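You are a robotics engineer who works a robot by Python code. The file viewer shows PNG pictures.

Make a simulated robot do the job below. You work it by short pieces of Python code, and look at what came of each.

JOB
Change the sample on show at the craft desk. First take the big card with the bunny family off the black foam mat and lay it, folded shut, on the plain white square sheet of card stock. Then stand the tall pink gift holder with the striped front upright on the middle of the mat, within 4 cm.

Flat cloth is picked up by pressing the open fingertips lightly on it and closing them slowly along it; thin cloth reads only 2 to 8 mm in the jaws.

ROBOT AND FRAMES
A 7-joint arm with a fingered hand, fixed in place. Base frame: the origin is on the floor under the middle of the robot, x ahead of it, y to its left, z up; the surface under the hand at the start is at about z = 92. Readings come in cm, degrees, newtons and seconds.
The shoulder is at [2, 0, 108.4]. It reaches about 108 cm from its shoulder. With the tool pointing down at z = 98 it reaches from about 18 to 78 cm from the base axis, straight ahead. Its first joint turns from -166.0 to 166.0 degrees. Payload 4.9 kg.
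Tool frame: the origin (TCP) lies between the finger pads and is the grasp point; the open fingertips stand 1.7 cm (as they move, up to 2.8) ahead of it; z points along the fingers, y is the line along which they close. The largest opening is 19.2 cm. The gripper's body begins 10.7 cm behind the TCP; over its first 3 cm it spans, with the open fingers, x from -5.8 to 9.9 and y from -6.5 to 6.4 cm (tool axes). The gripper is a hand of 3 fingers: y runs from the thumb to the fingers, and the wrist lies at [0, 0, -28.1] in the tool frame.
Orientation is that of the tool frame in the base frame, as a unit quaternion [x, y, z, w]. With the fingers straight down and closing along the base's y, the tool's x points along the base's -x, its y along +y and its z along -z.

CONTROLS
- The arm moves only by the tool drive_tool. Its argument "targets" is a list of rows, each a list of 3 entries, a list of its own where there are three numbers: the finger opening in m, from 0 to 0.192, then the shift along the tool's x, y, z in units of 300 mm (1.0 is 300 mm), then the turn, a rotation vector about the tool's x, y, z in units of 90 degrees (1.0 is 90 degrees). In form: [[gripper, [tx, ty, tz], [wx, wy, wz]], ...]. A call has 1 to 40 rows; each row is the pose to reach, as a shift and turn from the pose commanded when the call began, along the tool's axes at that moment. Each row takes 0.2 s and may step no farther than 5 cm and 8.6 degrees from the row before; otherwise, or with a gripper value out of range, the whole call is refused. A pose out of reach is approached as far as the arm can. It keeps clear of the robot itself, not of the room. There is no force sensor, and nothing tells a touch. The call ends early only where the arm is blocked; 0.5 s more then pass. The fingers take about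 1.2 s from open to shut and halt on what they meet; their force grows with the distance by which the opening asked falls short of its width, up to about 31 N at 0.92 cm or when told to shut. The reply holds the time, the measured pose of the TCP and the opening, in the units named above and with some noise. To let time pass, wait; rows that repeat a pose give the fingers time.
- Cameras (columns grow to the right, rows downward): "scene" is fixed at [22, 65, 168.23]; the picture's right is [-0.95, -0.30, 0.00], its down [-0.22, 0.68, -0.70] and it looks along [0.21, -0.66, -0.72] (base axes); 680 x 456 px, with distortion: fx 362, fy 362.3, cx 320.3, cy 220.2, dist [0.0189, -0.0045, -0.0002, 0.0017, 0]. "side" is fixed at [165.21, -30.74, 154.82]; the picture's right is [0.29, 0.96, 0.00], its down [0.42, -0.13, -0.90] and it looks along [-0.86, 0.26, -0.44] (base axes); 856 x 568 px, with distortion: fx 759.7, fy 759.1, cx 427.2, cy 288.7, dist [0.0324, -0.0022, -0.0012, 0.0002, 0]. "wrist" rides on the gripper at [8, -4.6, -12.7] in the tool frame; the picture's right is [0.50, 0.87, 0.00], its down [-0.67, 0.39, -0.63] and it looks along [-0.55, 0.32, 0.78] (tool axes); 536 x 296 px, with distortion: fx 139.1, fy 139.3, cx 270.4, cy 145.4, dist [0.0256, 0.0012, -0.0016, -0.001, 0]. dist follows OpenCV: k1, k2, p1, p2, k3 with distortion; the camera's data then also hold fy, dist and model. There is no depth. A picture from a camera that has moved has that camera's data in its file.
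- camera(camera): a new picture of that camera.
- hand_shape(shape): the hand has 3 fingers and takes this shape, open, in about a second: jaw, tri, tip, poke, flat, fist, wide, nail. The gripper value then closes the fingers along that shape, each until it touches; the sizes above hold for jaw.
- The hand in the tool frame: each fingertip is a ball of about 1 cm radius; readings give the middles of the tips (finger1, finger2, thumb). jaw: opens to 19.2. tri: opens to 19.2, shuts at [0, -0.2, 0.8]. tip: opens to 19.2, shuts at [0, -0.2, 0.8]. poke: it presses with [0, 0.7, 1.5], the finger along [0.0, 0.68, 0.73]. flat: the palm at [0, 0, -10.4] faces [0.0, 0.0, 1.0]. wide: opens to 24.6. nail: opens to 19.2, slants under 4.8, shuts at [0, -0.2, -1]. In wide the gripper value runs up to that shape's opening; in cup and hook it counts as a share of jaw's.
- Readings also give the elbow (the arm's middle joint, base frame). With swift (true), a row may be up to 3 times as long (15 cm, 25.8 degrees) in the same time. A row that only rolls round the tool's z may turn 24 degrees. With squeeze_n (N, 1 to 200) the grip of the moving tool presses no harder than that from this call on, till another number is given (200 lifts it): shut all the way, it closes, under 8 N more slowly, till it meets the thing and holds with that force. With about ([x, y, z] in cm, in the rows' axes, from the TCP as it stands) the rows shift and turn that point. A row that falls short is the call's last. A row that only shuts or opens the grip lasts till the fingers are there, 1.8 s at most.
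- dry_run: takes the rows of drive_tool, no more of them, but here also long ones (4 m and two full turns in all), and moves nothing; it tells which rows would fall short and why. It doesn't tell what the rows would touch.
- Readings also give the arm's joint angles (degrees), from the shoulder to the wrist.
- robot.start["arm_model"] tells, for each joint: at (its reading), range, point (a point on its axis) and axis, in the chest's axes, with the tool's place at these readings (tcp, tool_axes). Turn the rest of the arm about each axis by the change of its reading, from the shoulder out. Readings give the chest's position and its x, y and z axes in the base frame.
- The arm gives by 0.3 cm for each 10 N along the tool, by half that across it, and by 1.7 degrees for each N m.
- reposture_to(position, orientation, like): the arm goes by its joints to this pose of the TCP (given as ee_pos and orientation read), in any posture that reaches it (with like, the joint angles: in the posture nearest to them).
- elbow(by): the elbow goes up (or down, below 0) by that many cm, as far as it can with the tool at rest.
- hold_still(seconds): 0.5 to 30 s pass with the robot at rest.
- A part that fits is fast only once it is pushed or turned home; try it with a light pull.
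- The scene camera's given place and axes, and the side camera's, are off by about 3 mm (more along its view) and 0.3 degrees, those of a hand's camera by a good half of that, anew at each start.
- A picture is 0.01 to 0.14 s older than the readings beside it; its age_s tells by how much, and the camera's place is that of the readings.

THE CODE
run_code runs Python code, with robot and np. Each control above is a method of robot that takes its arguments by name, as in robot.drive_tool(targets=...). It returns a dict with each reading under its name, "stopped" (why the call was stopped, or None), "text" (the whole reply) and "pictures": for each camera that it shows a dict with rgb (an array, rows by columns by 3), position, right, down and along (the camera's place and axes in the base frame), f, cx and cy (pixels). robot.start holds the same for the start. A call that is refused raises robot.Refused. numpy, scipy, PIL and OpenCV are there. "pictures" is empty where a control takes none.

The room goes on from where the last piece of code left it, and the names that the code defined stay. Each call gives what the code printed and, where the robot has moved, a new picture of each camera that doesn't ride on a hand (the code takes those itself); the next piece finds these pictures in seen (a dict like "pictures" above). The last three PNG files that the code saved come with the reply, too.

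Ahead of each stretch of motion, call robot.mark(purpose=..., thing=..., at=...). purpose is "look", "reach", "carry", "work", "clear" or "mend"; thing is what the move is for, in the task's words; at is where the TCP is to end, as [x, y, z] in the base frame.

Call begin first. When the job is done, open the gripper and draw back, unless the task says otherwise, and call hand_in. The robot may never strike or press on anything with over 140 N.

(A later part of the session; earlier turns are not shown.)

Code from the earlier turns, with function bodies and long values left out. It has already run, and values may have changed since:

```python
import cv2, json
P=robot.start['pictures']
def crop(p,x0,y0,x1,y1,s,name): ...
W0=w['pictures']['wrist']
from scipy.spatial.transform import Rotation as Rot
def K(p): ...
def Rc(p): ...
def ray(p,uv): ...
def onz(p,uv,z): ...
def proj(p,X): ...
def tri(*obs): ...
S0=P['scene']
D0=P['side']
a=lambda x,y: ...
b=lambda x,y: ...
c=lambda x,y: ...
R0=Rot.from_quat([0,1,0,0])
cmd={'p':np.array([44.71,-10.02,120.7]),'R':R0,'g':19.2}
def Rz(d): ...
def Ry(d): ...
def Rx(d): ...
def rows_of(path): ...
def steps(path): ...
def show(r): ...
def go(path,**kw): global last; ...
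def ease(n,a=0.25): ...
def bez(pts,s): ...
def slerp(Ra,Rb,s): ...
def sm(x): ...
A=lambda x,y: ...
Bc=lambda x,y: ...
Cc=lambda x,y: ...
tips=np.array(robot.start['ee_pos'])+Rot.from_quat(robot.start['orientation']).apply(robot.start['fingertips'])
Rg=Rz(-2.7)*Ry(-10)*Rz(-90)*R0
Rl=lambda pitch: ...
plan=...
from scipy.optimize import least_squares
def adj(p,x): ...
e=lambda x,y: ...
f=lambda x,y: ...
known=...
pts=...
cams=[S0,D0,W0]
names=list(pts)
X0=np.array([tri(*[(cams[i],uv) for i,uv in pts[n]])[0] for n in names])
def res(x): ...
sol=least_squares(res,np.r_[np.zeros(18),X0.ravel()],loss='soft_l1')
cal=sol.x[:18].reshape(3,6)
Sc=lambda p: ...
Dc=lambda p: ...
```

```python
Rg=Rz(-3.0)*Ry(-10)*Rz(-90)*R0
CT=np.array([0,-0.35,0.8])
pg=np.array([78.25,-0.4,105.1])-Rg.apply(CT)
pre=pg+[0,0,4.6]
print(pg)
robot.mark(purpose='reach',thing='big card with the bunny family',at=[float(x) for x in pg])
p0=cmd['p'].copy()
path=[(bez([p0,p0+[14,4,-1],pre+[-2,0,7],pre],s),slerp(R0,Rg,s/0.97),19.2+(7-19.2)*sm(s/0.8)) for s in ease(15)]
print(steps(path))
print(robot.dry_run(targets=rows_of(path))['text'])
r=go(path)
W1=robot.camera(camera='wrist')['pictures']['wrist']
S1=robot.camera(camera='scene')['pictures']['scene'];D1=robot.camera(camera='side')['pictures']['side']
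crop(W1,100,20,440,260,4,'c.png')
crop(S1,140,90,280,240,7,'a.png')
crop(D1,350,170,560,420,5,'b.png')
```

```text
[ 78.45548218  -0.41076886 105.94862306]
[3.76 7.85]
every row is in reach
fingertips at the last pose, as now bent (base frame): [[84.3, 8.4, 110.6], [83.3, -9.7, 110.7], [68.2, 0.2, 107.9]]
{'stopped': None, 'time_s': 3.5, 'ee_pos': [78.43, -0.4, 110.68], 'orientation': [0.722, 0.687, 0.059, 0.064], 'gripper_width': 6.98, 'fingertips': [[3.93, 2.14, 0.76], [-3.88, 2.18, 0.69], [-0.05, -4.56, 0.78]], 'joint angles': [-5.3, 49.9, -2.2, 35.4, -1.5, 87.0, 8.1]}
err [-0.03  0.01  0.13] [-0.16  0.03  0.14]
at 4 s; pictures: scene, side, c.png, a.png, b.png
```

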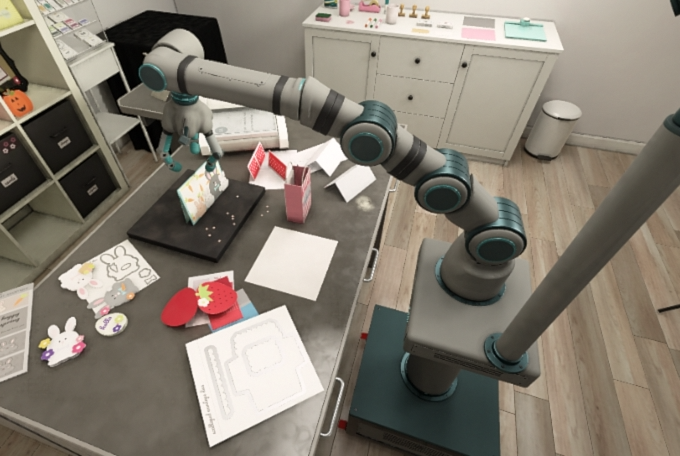

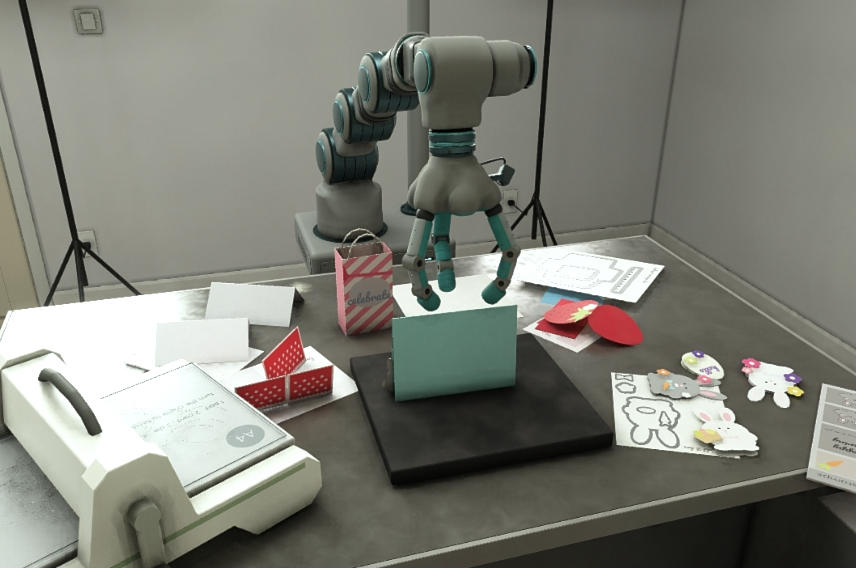

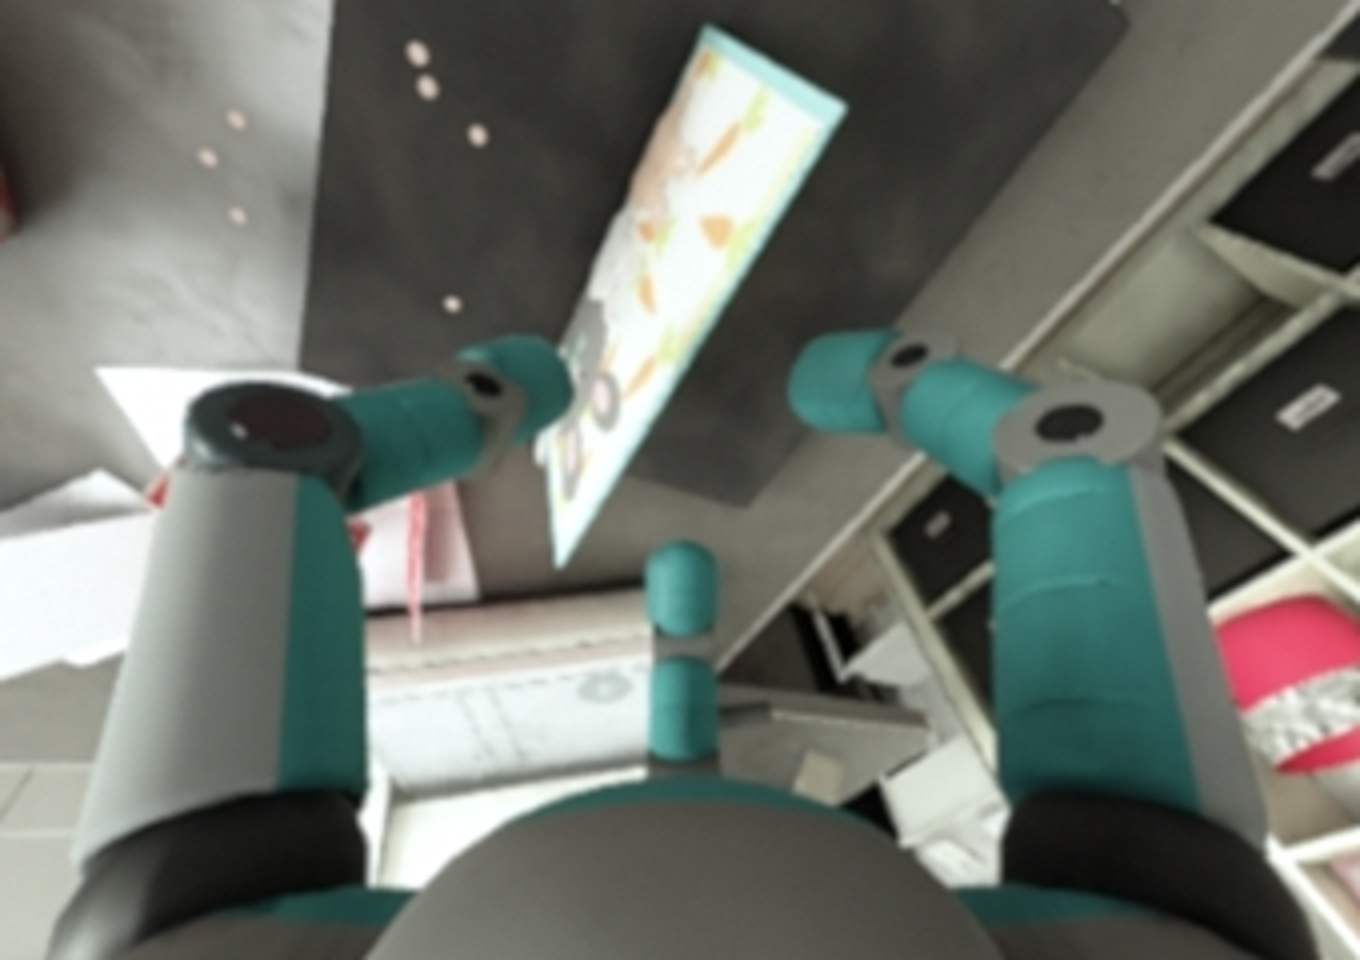

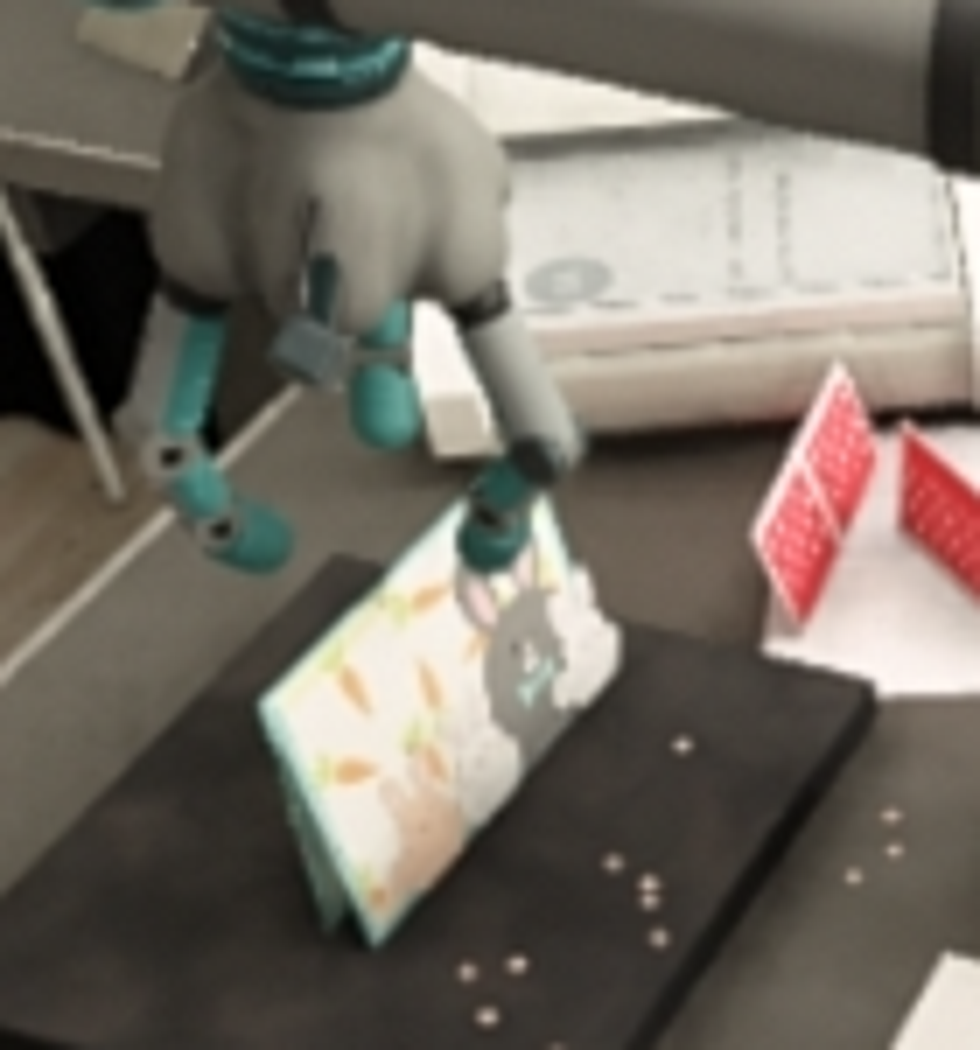

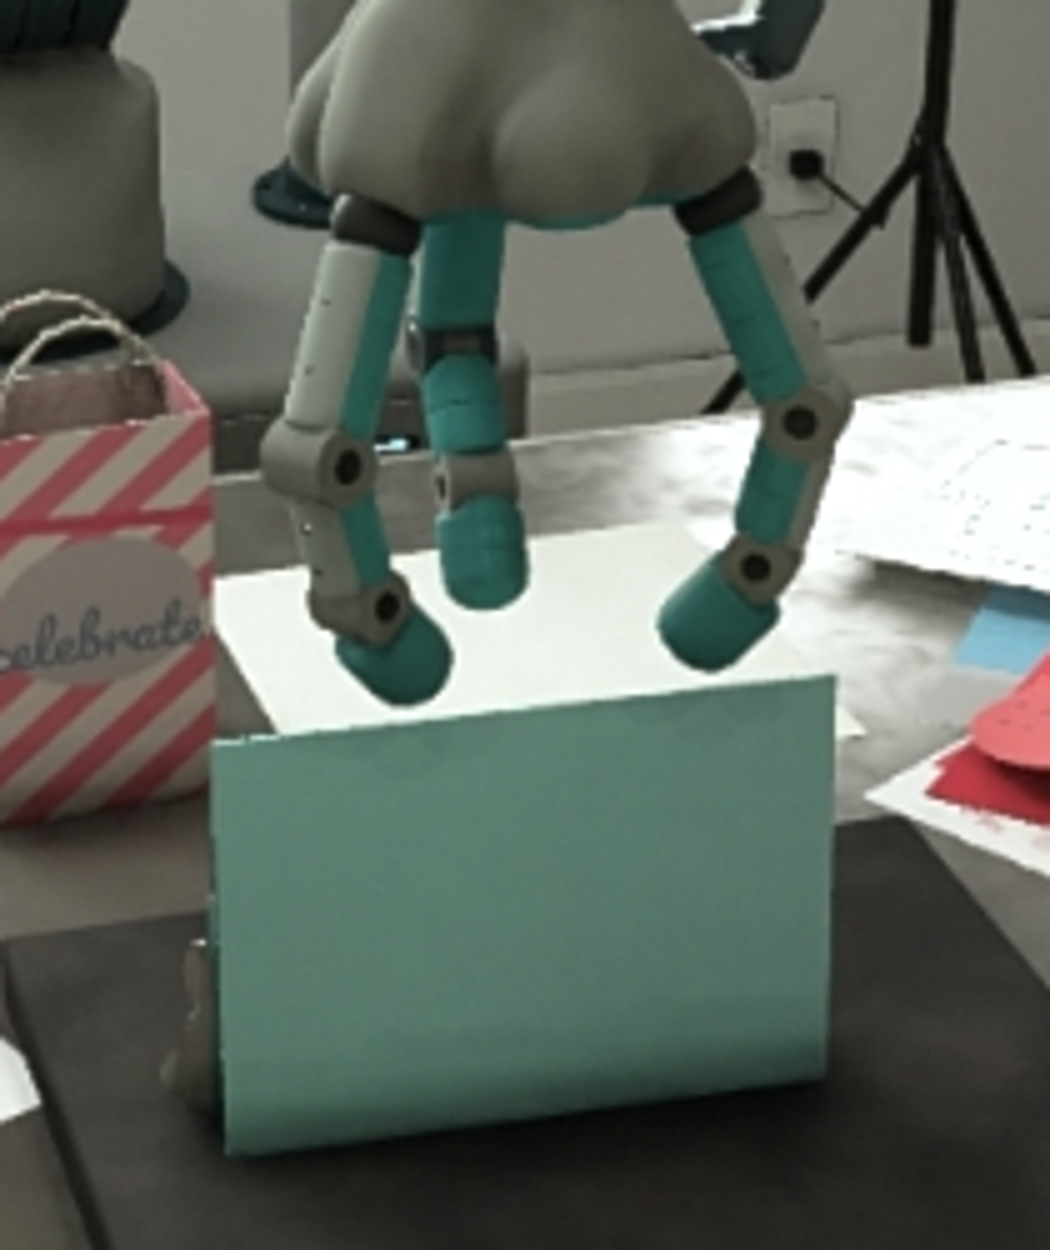

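```python
w=lambda x,y:(100+x/4-.5,20+y/4-.5)
print(tri((W1,w(848,105)),(Dc(D0),b(867,381)),(Sc(S0),A(142,606))))
print(tri((W1,w(559,569)),(Dc(D0),b(370,433)),(Sc(S0),A(600,143))))
print(tri((W1,w(706,24)),(Sc(S0),A(345,1028))))
print(onz(W1,w(848,105),106.9),onz(W1,w(559,569),106.9))
t=np.array(r['ee_pos'])+Rot.from_quat(r['orientation']).apply(r['fingertips'])
print(t,(proj(W1,t)+.5-[100,20])*4,(proj(Dc(D1),t)+.5-[350,170])*5,(proj(Sc(S1),t)+.5-[140,90])*7)
```

```text
(array([ 78.8 ,   8.45, 106.85]), [0.07, 0.13, 0.09])
(array([ 77.76,  -9.31, 107.11]), [0.13, 0.13, 0.1])
(array([77.6 ,  8.42, 93.92]), [0.0, 0.0])
[ 78.84545101   8.48745935 106.9       ] [ 77.90830036  -9.74272478 106.9       ]
[[ 80.86256483   3.41234116 110.29169182]
 [ 80.50017212  -4.38905698 110.38894709]
 [ 74.07694893  -0.23689538 109.12152533]] [[829.3167166  383.62984014]
 [683.31618123 565.98766561]
 [536.10431269 386.05705937]] [[699.56612546 621.06951509]
 [414.8304167  649.71589687]
 [488.54633215 572.66710624]] [[260.95490217 535.54935827]
 [380.62864839 419.71554219]
 [479.24913492 537.78264463]]
at 4 s; pictures: none, as the robot has not moved
```

```python
pg=np.array([78.3,-0.45,105.1])-Rg.apply(CT)-[0,0,0.08]
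p0=cmd['p'].copy()
path=[(p0+(pg-p0)*s,Rg,7-2*s) for s in ease(4,0.4)]+[(pg,Rg,0)]
r=go(path,squeeze_n=10)
def snap():
    global W,S,D
    W=robot.camera(camera='wrist')['pictures']['wrist']
    S=Sc(robot.camera(camera='scene')['pictures']['scene']);D=Dc(robot.camera(camera='side')['pictures']['side'])
snap()
crop(W,100,20,440,260,4,'c.png')
crop(S,140,100,280,240,7,'a.png')
crop(D,350,190,560,420,5,'b.png')
```

```text
{'stopped': None, 'time_s': 6.5, 'ee_pos': [78.41, -0.3, 105.88], 'orientation': [0.721, 0.687, 0.059, 0.064], 'gripper_width': 0.59, 'fingertips': [[1.01, 0.54, 0.84], [-1.3, 0.7, 0.83], [-0.04, -1.41, 0.82]], 'joint angles': [-5.4, 46.4, 2.0, 42.2, -1.5, 79.6, 8.2]}
err [-0.1   0.16  0.01] [-0.16  0.02  0.22]
at 7 s; pictures: scene, side, c.png, a.png, b.png
```

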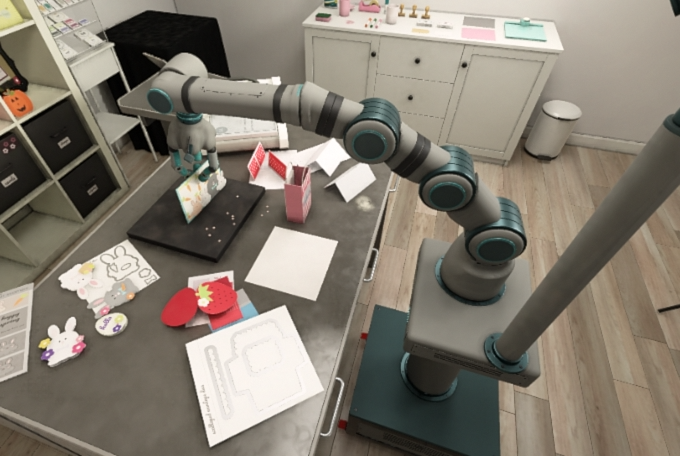

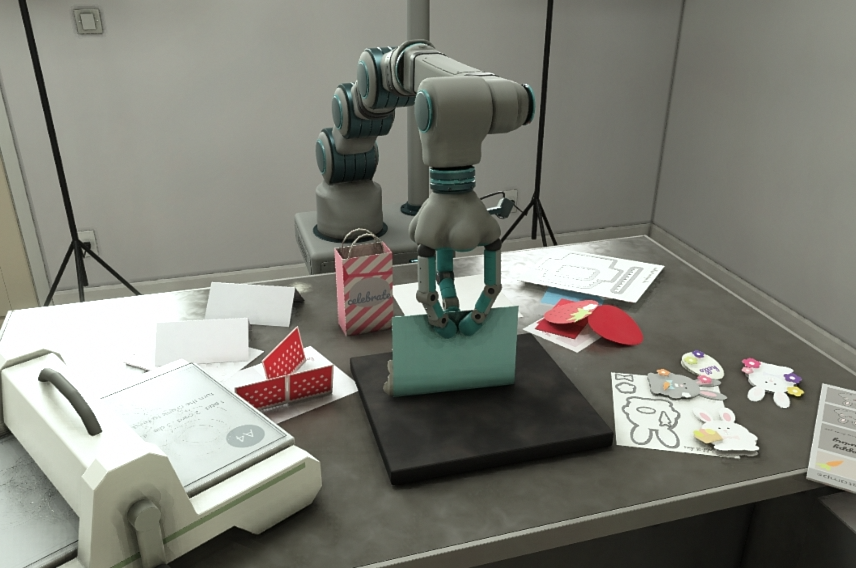

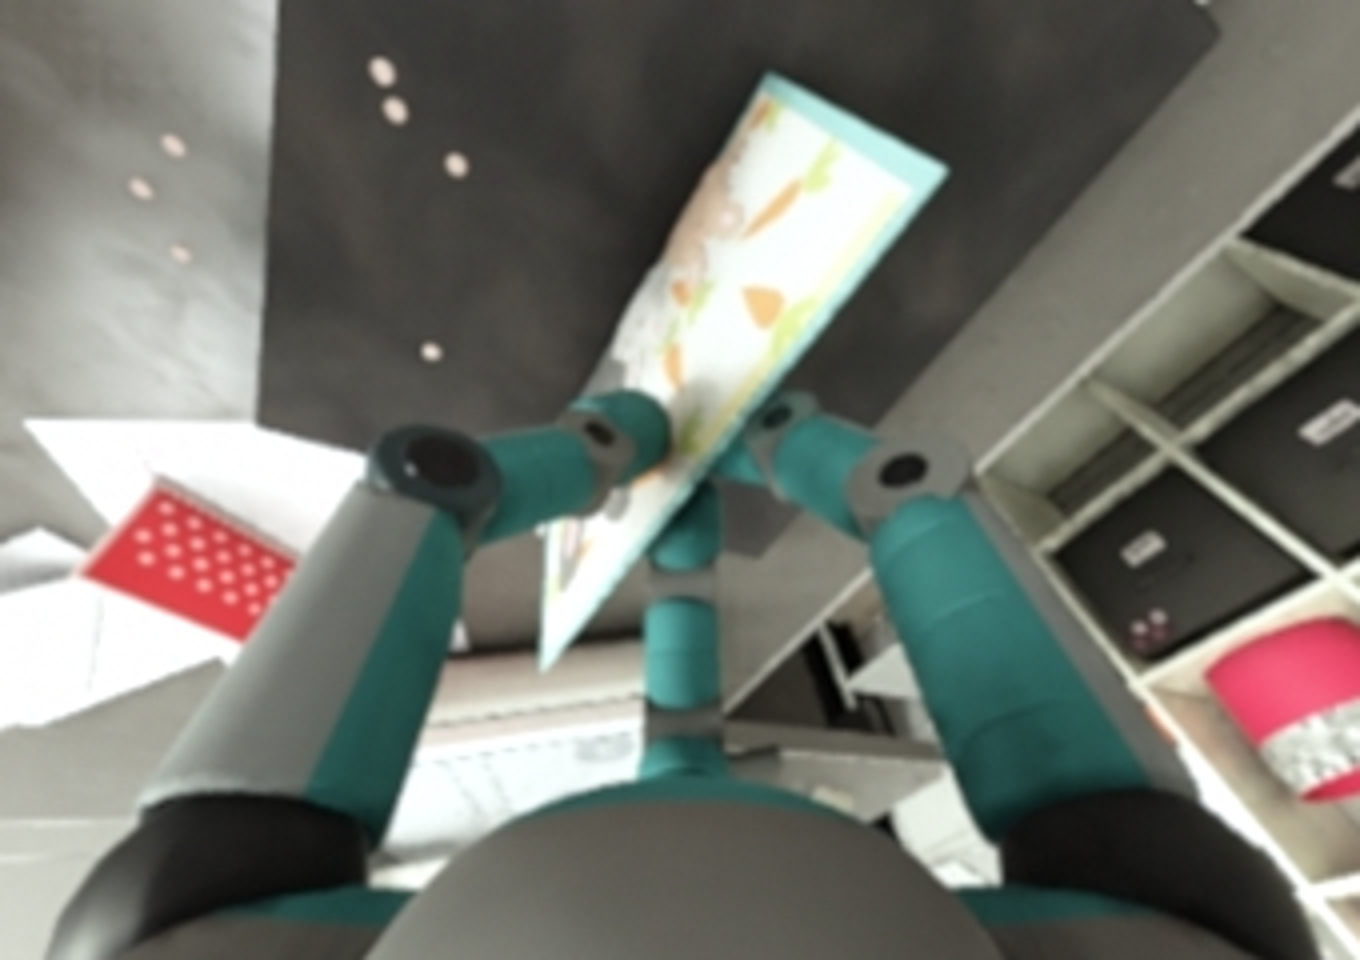

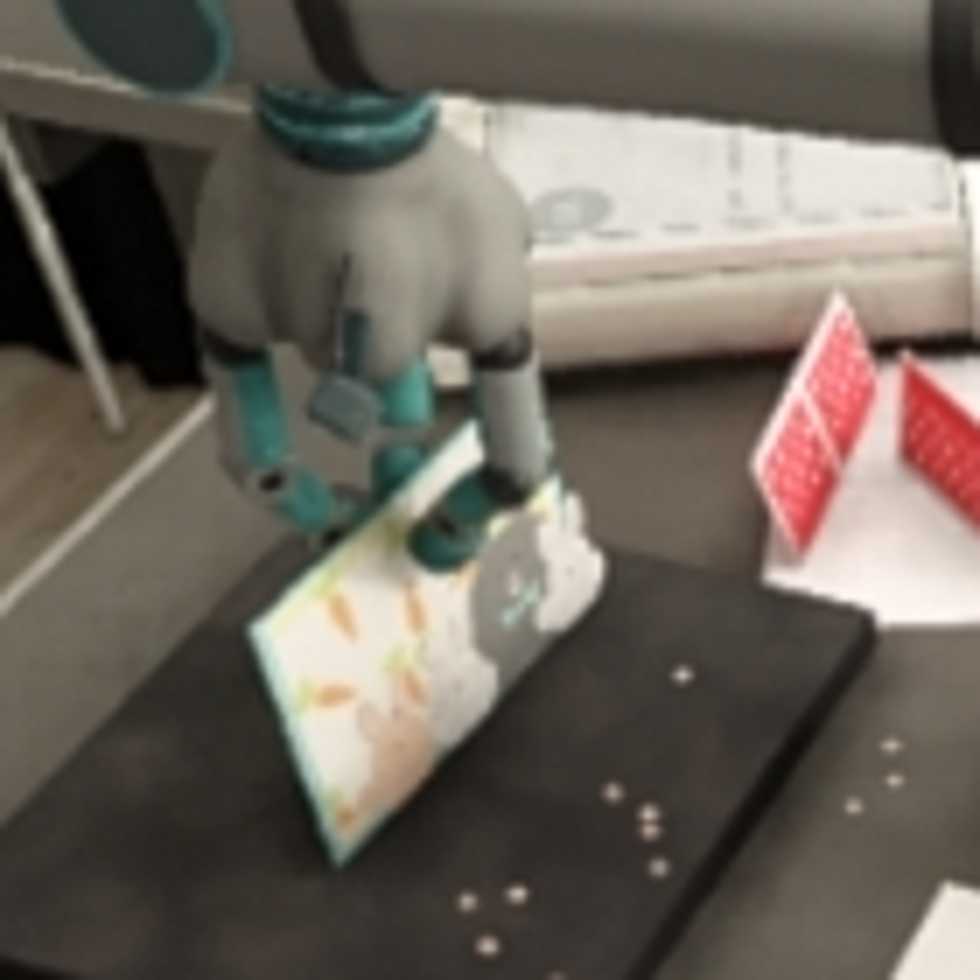

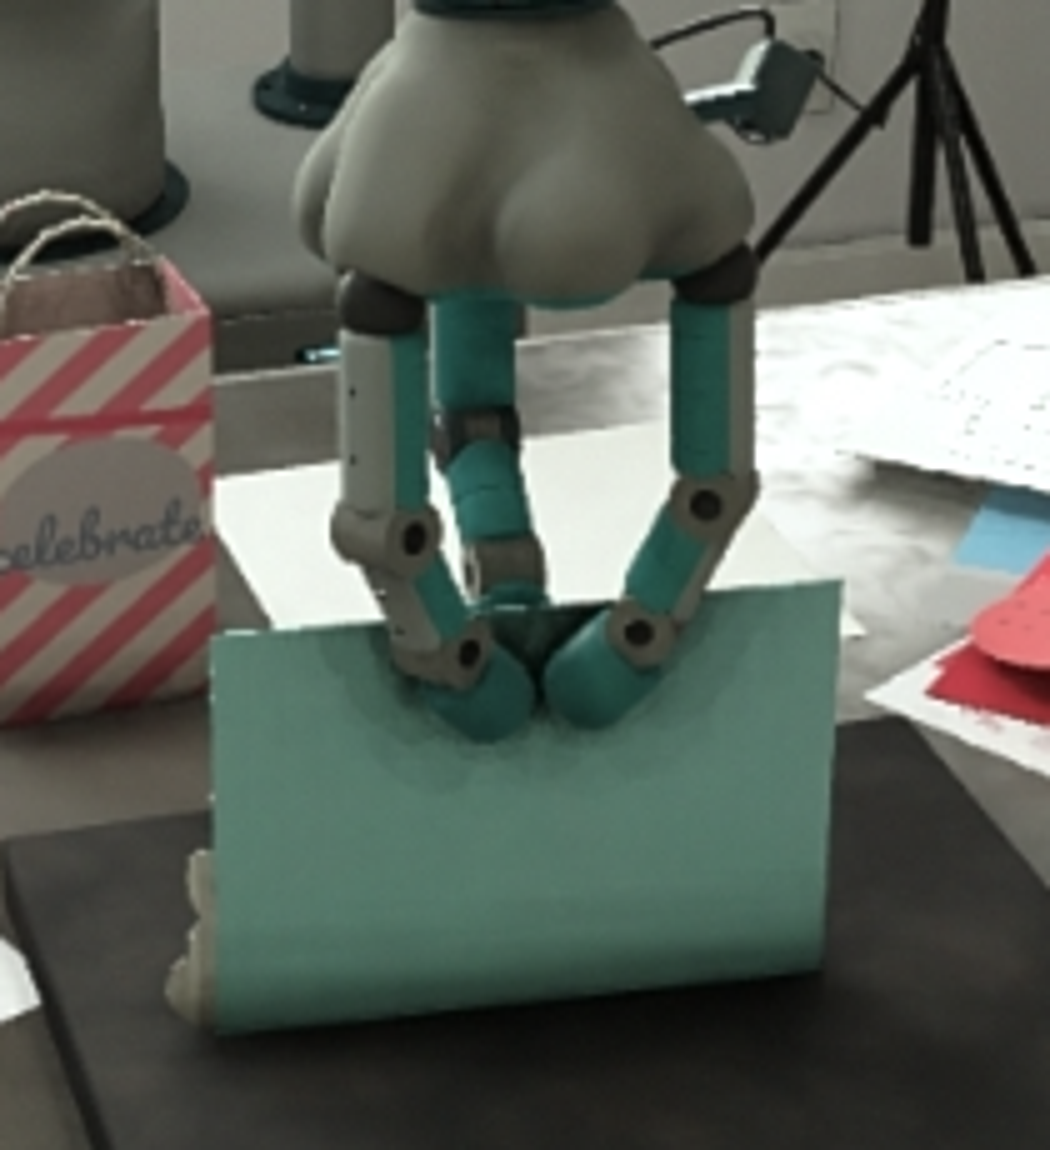

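```python
s2=lambda x,y:(140+x/7-.5,100+y/7-.5)
d2=lambda x,y:(350+x/5-.5,190+y/5-.5)
C=[tri((W,w(950,170)),(S,s2(248,628)),(D,d2(841,579))),
   tri((W,w(541,675)),(D,d2(211,635))),
   tri((W,w(768,70)),(S,s2(338,868)),(D,d2(822,968)))]
print(C)
Rm=Rot.from_quat(r['orientation']);pm=np.array(r['ee_pos'])
C=np.array([x[0] for x in C]);print(np.linalg.norm(C[0]-C[1]),np.linalg.norm(C[0]-C[2]))
C4=C[1]+C[2]-C[0];print(C4,(proj(D,C4)+.5-[350,190])*5)
Ct=Rm.inv().apply(np.vstack([C,C4])-pm);print(Ct.round(2))
```

```text
[(array([ 79.22,   8.44, 106.99]), [0.08, 0.08, 0.09]), (array([ 77.51,  -9.28, 107.24]), [0.16, 0.16]), (array([79.25,  8.45, 94.25]), [0.1, 0.1, 0.06])]
17.804072567814362 12.740039246407362
[77.54 -9.27 94.5 ] [[ 216.27140646 1029.61602284]]
[[ 8.77  0.58 -1.05]
 [-9.02 -0.22 -1.39]
 [ 8.81 -1.6  11.5 ]
 [-8.97 -2.41 11.16]]
at 7 s; pictures: none, as the robot has not moved
```

```python
Rw=Rl(58)*Rz(-2.5)
pw=np.array([46.8,11.5,105.0])
p0=cmd['p'].copy();Ra=cmd['R']
ctrl=[p0,p0+[0,0,9],np.array([66,10,112]),np.array([49,11.5,111]),pw]
ss=ease(21,0.2)
path=[(bez(ctrl,s),slerp(Ra,Rw,np.interp(s,[0,.06,.16,.9,1],[0,0,.06,.95,1])),0) for s in ss]
print(steps(path))
Cal=Ct.copy();Cal[2:,1]+=2.1
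def boxd(X,lo,hi): return np.linalg.norm(np.maximum(0,np.maximum(np.array(lo)-X,X-np.array(hi))),axis=-1)
def grid(Cq): return np.array([(1-v)*((1-u)*Cq[0]+u*Cq[1])+v*((1-u)*Cq[2]+u*Cq[3]) for u in np.linspace(0,1.06,12) for v in np.linspace(0,1,8)])
for p,R,g in path:
    X=p+R.apply(np.vstack([grid(Ct),grid(Cal)]))
    print(p.round(1),'minz',X[:,2].min().round(1),'bag',boxd(X,[48.7,-12,92],[54.6,-3,110]).min().round(1))
print(robot.dry_run(targets=rows_of(path))['text'])
```

```text
[2.74 6.86]
[ 78.5  -0.5 106.2] minz 94.6 bag 22.9
[ 78.4  -0.4 107.2] minz 95.6 bag 22.7
[ 7.800e+01 -1.000e-01  1.084e+02] minz 96.8 bag 22.5
[ 77.2   0.5 109.6] minz 97.8 bag 22.0
[ 75.9   1.4 110.5] minz 98.5 bag 20.9
[ 74.4   2.4 111.2] minz 98.9 bag 19.2
[ 72.5   3.4 111.6] minz 99.2 bag 17.2
[ 70.4   4.5 111.8] minz 99.3 bag 15.2
[ 68.1   5.6 111.9] minz 99.2 bag 13.1
[ 65.7   6.7 111.7] minz 99.1 bag 11.1
[ 63.2   7.7 111.5] minz 98.9 bag 9.4
[ 60.6   8.6 111.2] minz 98.7 bag 8.0
[ 58.1   9.4 110.7] minz 98.5 bag 6.9
[ 55.6  10.1 110.1] minz 98.2 bag 6.2
[ 53.3  10.6 109.5] minz 97.9 bag 5.9
[ 51.3  11.  108.7] minz 97.6 bag 5.9
[ 49.5  11.3 107.8] minz 97.2 bag 6.2
[ 48.1  11.4 106.8] minz 96.6 bag 6.5
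[ 47.3  11.5 105.9] minz 95.9 bag 6.7
[ 46.9  11.5 105.2] minz 95.4 bag 6.8
[ 46.8  11.5 105. ] minz 95.2 bag 6.8
every row is in reach
fingertips at the last pose, as now bent (base frame): [[45.8, 11.5, 103.9], [48.1, 11.8, 103.9], [46.9, 9.9, 105.0]]
at 7 s; pictures: scene, side
```

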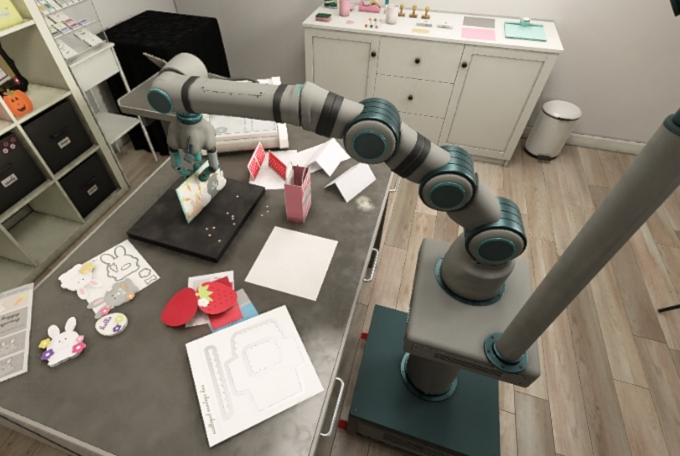

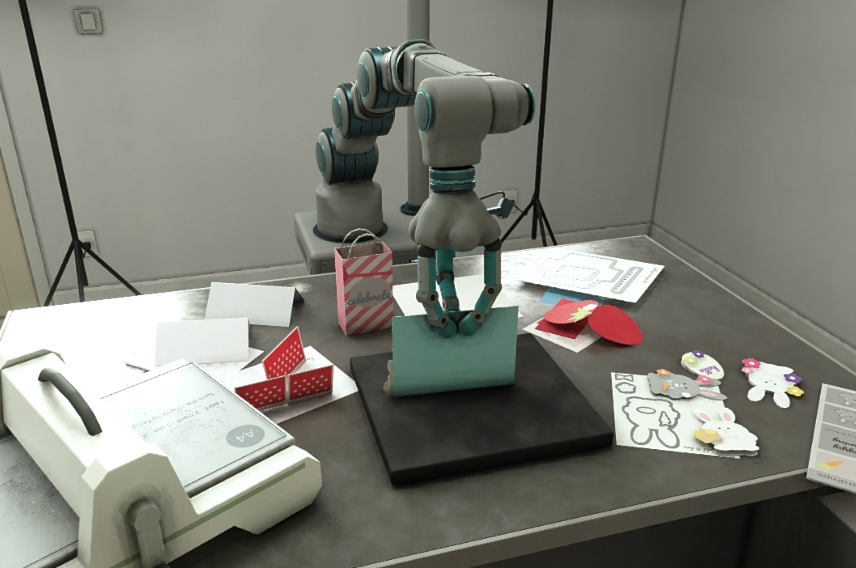

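```python
robot.mark(purpose='carry',thing='big card with the bunny family',at=[46.8,14.5,95.5])
r=go(path)
snap()
crop(W,100,20,440,260,4,'c.png')
crop(S,220,170,360,320,7,'a.png')
crop(D,350,170,560,350,6,'b.png')
```

```text
{'stopped': None, 'time_s': 11.1, 'ee_pos': [46.85, 11.45, 104.79], 'orientation': [-0.019, 0.961, -0.276, -0.007], 'gripper_width': 0.54, 'fingertips': [[0.6, 0.4, 0.59], [-0.96, 0.49, 0.6], [-0.04, -1.03, 0.78]], 'joint angles': [-37.3, 3.3, 17.3, 96.8, -25.1, 84.2, -47.5]}
err [ 0.05 -0.05 -0.21] [-0.05  0.05 -0.25]
at 11 s; pictures: scene, side, c.png, a.png, b.png
```

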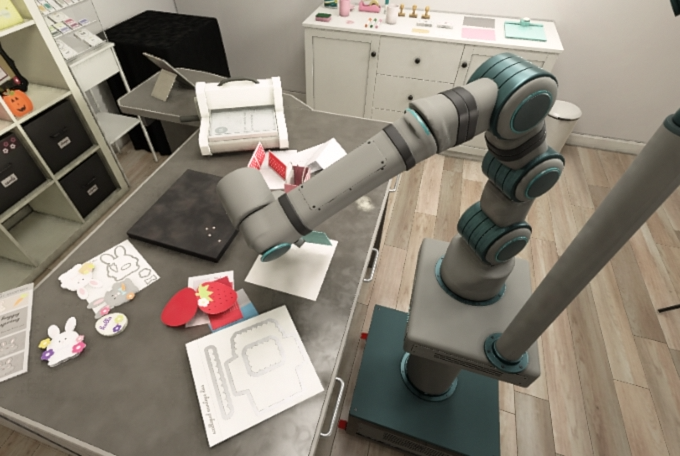

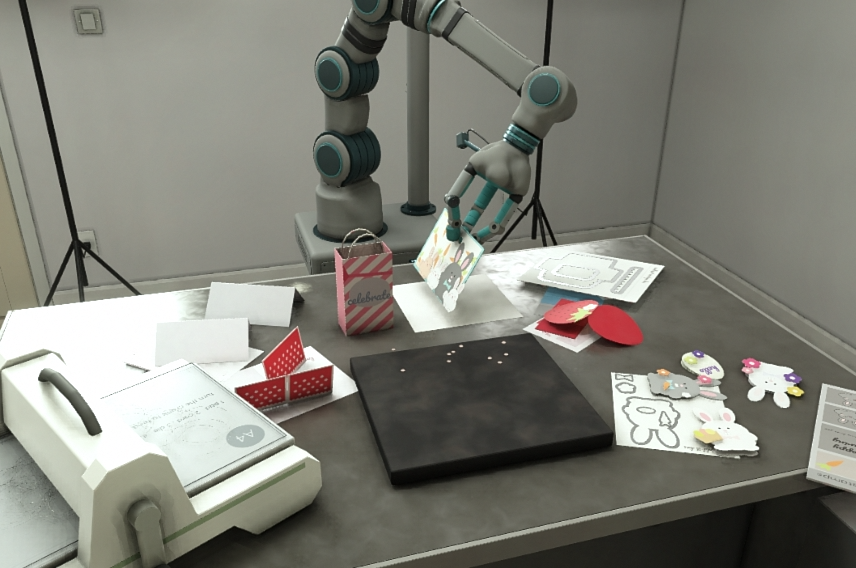

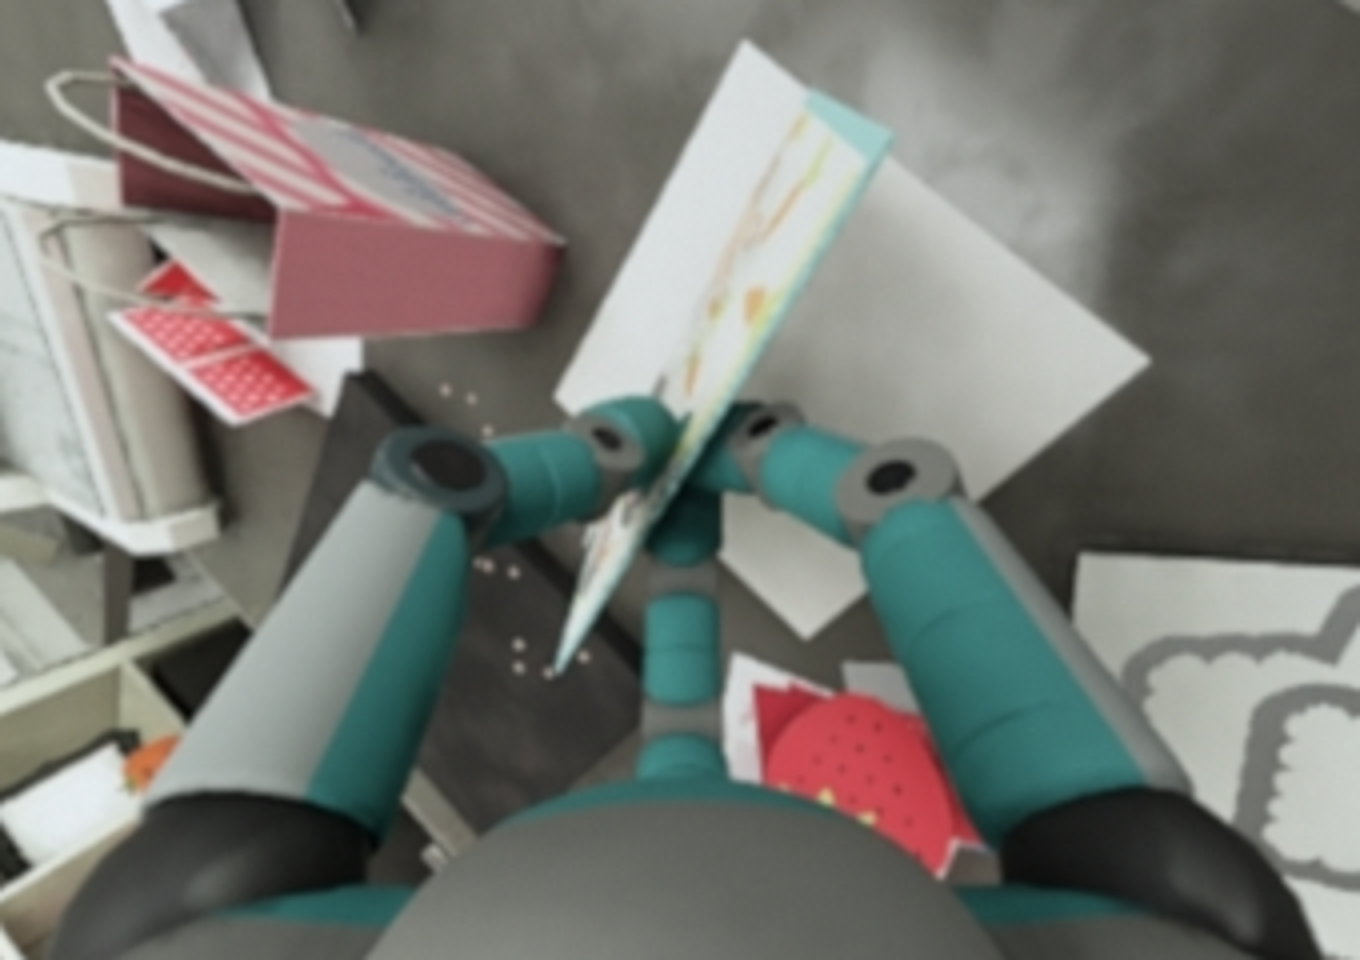

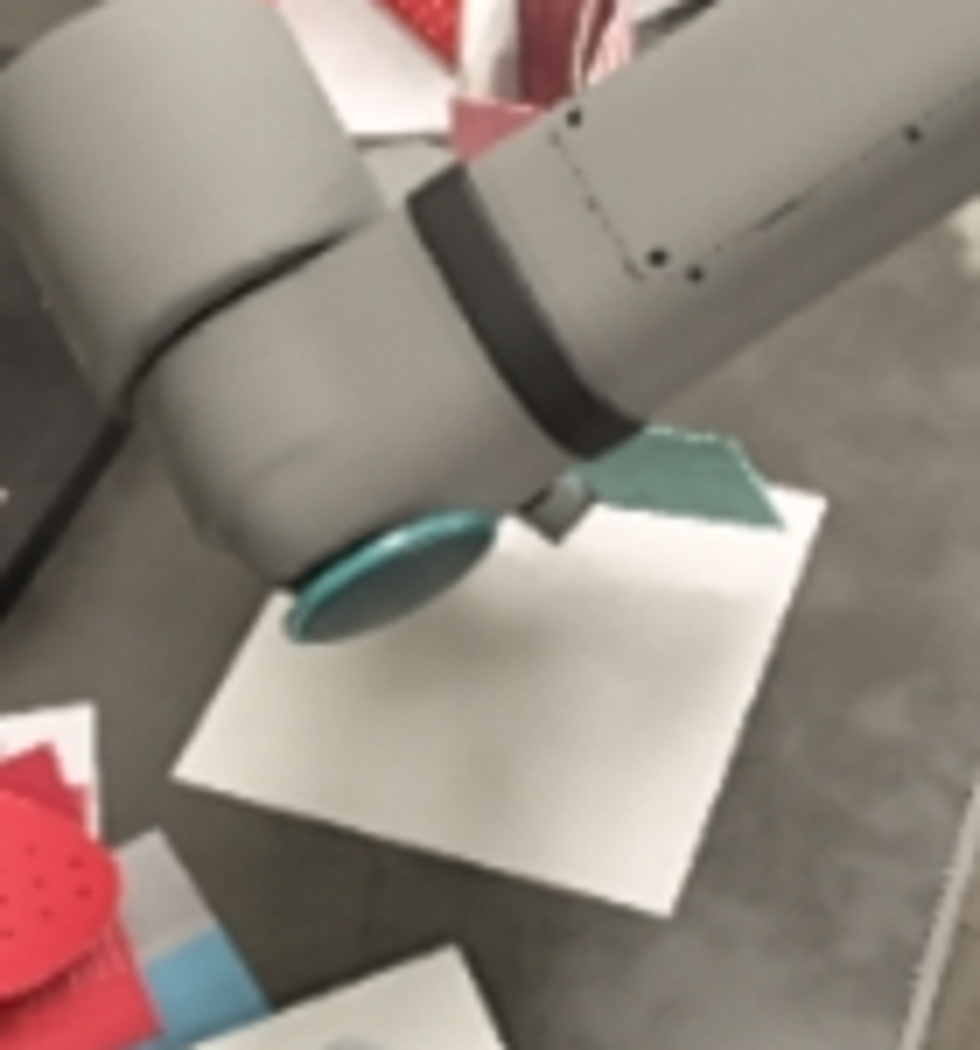

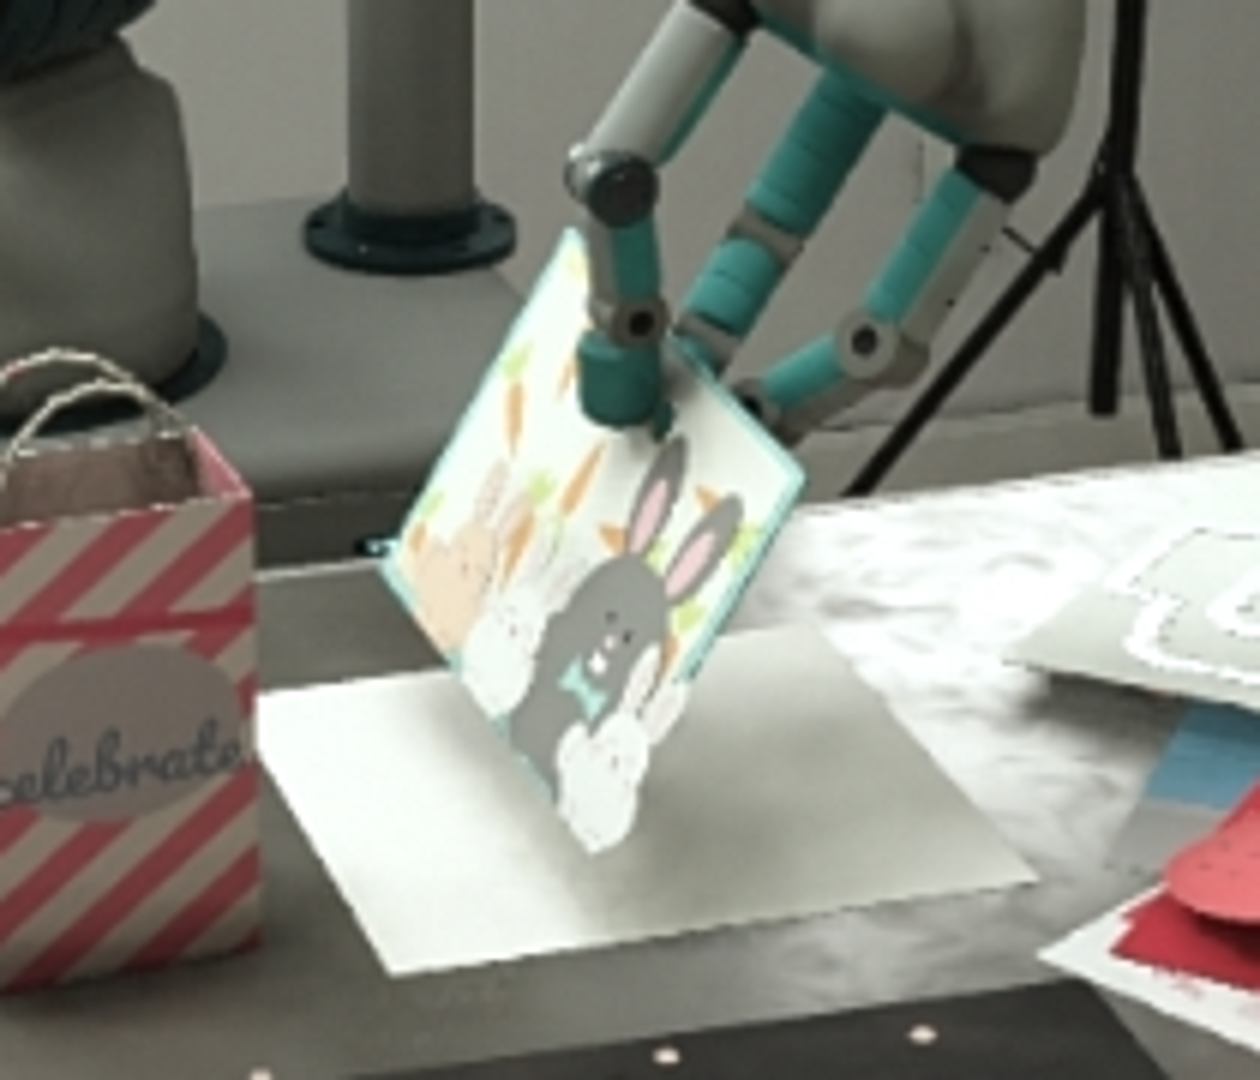

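```python
s3=lambda x,y:(220+x/7-.5,170+y/7-.5)
d3=lambda x,y:(350+x/6-.5,170+y/6-.5)
obs={0:[(W,w(893,134)),(S,s3(786,529)),(D,d3(570,226))],1:[(W,w(556,676)),(D,d3(806,476))],2:[(W,w(811,89)),(S,s3(733,438)),(D,d3(379,568))]}
for k in obs: print(k,tri(*obs[k]))
M=np.array([[8.9,0,0],[-8.9,0,0],[8.9,0,12.72],[-8.9,0,12.72]])
Rm=Rot.from_quat(r['orientation']);pm=np.array(r['ee_pos'])
def cardpts(x): return Rot.from_rotvec(x[3:],degrees=True).apply(M)+x[:3]
def rs(x):
    X=pm+Rm.apply(cardpts(x));return np.concatenate([proj(p,X[k])[0]-uv for k in obs for p,uv in obs[k]])
so=least_squares(rs,[0,0,-1,0,0,0]);print(so.x.round(2),so.fun.round(1))
Ct=cardpts(so.x);xc=so.x;print(Ct.round(2),(pm+Rm.apply(Ct)).round(2))
print('sheet',tri((W,w(746,38)),(S,s3(828,497))),tri((W,w(1152,360)),(S,s3(670,917)),(D,d3(815,620))),tri((W,w(808,640)),(S,s3(169,775)),(D,d3(1040,880))),tri((W,w(553,397)),(D,d3(392,975))))
print('bag',tri((W,w(277,208)),(Sc(S0),Bc(385,432)),(Dc(D0),Cc(516,194))),tri((W,w(268,338)),(Sc(S0),Bc(172,408)),(Dc(D0),Cc(603,290))),tri((W,w(111,58)),(Sc(S0),Bc(475,210)),(Dc(D0),Cc(86,252))),tri((W,w(122,204)),(Dc(D0),Cc(160,355))))
```

```text
0 (array([ 36.81,  11.66, 105.58]), [1.54, 1.58, 0.86])
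1 (array([ 55.95,  12.39, 105.68]), [0.19, 0.19])
2 (array([39.22,  4.65, 97.53]), [1.71, 1.7, 0.76])
[-0.1  -0.38 -1.42  0.31 -0.29 -2.24] [  3.1  -0.1  -7.9 -11.4   1.    2.1  -0.4  -0.5   1.5  -1.4  -5.   -0.4
   6.9  10.7  -1.9   2.2]
[[ 8.8  -0.73 -1.38]
 [-8.99 -0.03 -1.47]
 [ 8.73 -0.79 11.34]
 [-9.06 -0.1  11.25]] [[ 38.09  11.28 106.55]
 [ 55.84  12.5  105.83]
 [ 38.12   4.48  95.81]
 [ 55.87   5.69  95.09]]
sheet (array([ 3.756e+01, -8.000e-02,  9.184e+01]), [0.13, 0.13]) (array([37.49, 20.06, 92.07]), [0.09, 0.08, 0.1]) (array([56.49, 20.04, 92.11]), [0.19, 0.04, 0.22]) (array([5.669e+01, 1.000e-02, 9.213e+01]), [0.07, 0.07])
bag (array([ 49.09,  -3.55, 106.23]), [0.23, 0.21, 0.04]) (array([ 53.81,  -3.08, 106.14]), [0.12, 0.11, 0.05]) (array([ 49.67, -11.78, 106.19]), [0.13, 0.08, 0.08]) (array([ 54.55, -11.4 , 106.15]), [0.04, 0.04])
at 11 s; pictures: none, as the robot has not moved
```

```python
obs={0:[(W,w(893,134)),(S,s3(733,438)),(D,d3(570,226))],1:[(W,w(556,676)),(D,d3(806,476))],2:[(W,w(811,89)),(S,s3(786,529)),(D,d3(379,568))]}
for k in obs: print(k,tri(*obs[k]))
so=least_squares(rs,[0,0,-1,0,0,0]);print(so.x.round(2),so.fun.round(1))
Ct=cardpts(so.x);xc=so.x;print(Ct.round(2),(pm+Rm.apply(Ct)).round(2))
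X=pm+Rm.apply(Ct)
# bunny overhang
o,d=ray(D,d3(625,840));n=np.cross(X[1]-X[0],X[2]-X[0]);n/=np.linalg.norm(n);print(o+d*((X[0]-o)@n)/(d@n), (proj(D,X)+.5-[350,170])*6)
```

```text
0 (array([ 38.13,  11.14, 106.96]), [0.12, 0.07, 0.07])
1 (array([ 55.95,  12.39, 105.68]), [0.19, 0.19])
2 (array([37.74,  5.11, 95.91]), [0.09, 0.12, 0.18])
[-0.2  -0.53 -1.52 -3.41  1.53 -3.23] [-0.1 -0.4 -0.8 -0.1  0.9 -0.  -0.4 -1.2  1.3 -0.3 -0.2 -0.4 -0.1 -0.5
  0.8  0.8]
[[ 8.68 -1.04 -1.75]
 [-9.09 -0.02 -1.3 ]
 [ 9.04 -0.29 10.95]
 [-8.73  0.72 11.39]] [[ 38.23  11.21 107.03]
 [ 55.93  12.42 105.69]
 [ 37.8    5.1   95.88]
 [ 55.51   6.3   94.54]]
[56.55468299  6.86403101 95.36217012] [[575.24191109 225.73604225]
 [813.63239743 473.94204837]
 [383.62109286 572.62492345]
 [594.22349271 851.89284543]]
at 11 s; pictures: none, as the robot has not moved
```

```python
Rct=Rot.from_rotvec(xc[3:],degrees=True);Bt=Ct[2:].mean(0)
B=np.array([46.6,3.4,92.3])
Rt=Rl(52)*Rct.inv()
pt=B-Rt.apply(Bt)+[0,0,0.12]
print(pt,(pt+Rt.apply(Ct)).round(2))
p0=cmd['p'].copy();Ra=cmd['R']
path=[(p0+(pt-p0)*s,slerp(Ra,Rt,s/0.85),0) for s in ease(5,0.4)]
print(steps(path))
r=go(path)
snap()
crop(W,100,20,440,260,4,'c.png')
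crop(S,220,170,360,320,7,'a.png')
crop(D,350,170,560,350,6,'b.png')
Rm=Rot.from_quat(r['orientation']);pm=np.array(r['ee_pos']);X=pm+Rm.apply(Ct);print(X.round(2),(proj(D,X)+.5-[350,170])*6,(proj(W,X)+.5-[100,20])*4)
```

```text
[ 46.46422249  10.6250653  100.94006408] [[ 37.7   11.23 102.44]
 [ 55.5   11.23 102.44]
 [ 37.7    3.4   92.42]
 [ 55.5    3.4   92.42]]
[1.17 3.68]
{'stopped': None, 'time_s': 12.4, 'ee_pos': [46.49, 10.57, 100.96], 'orientation': [0.02, 0.935, -0.353, 0.021], 'gripper_width': 0.54, 'fingertips': [[0.6, 0.4, 0.59], [-0.96, 0.49, 0.6], [-0.04, -1.03, 0.78]], 'joint angles': [-39.9, 6.4, 20.9, 98.7, -31.6, 83.4, -35.5]}
err [ 0.03 -0.06  0.02] [0.04 0.18 0.22]
[[ 37.73  11.14 102.49]
 [ 55.53  11.21 102.44]
 [ 37.73   3.32  92.46]
 [ 55.53   3.38  92.41]] [[566.42511612 357.47122934]
 [764.09760026 580.14205657]
 [330.15005326 675.95328523]
 [496.58916696 931.84003913]] [[889.92128313 127.05872116]
 [551.46511883 672.10965754]
 [806.53560055  84.44279542]
 [610.82620014 464.51560315]]
at 12 s; pictures: scene, side, c.png, a.png, b.png
```

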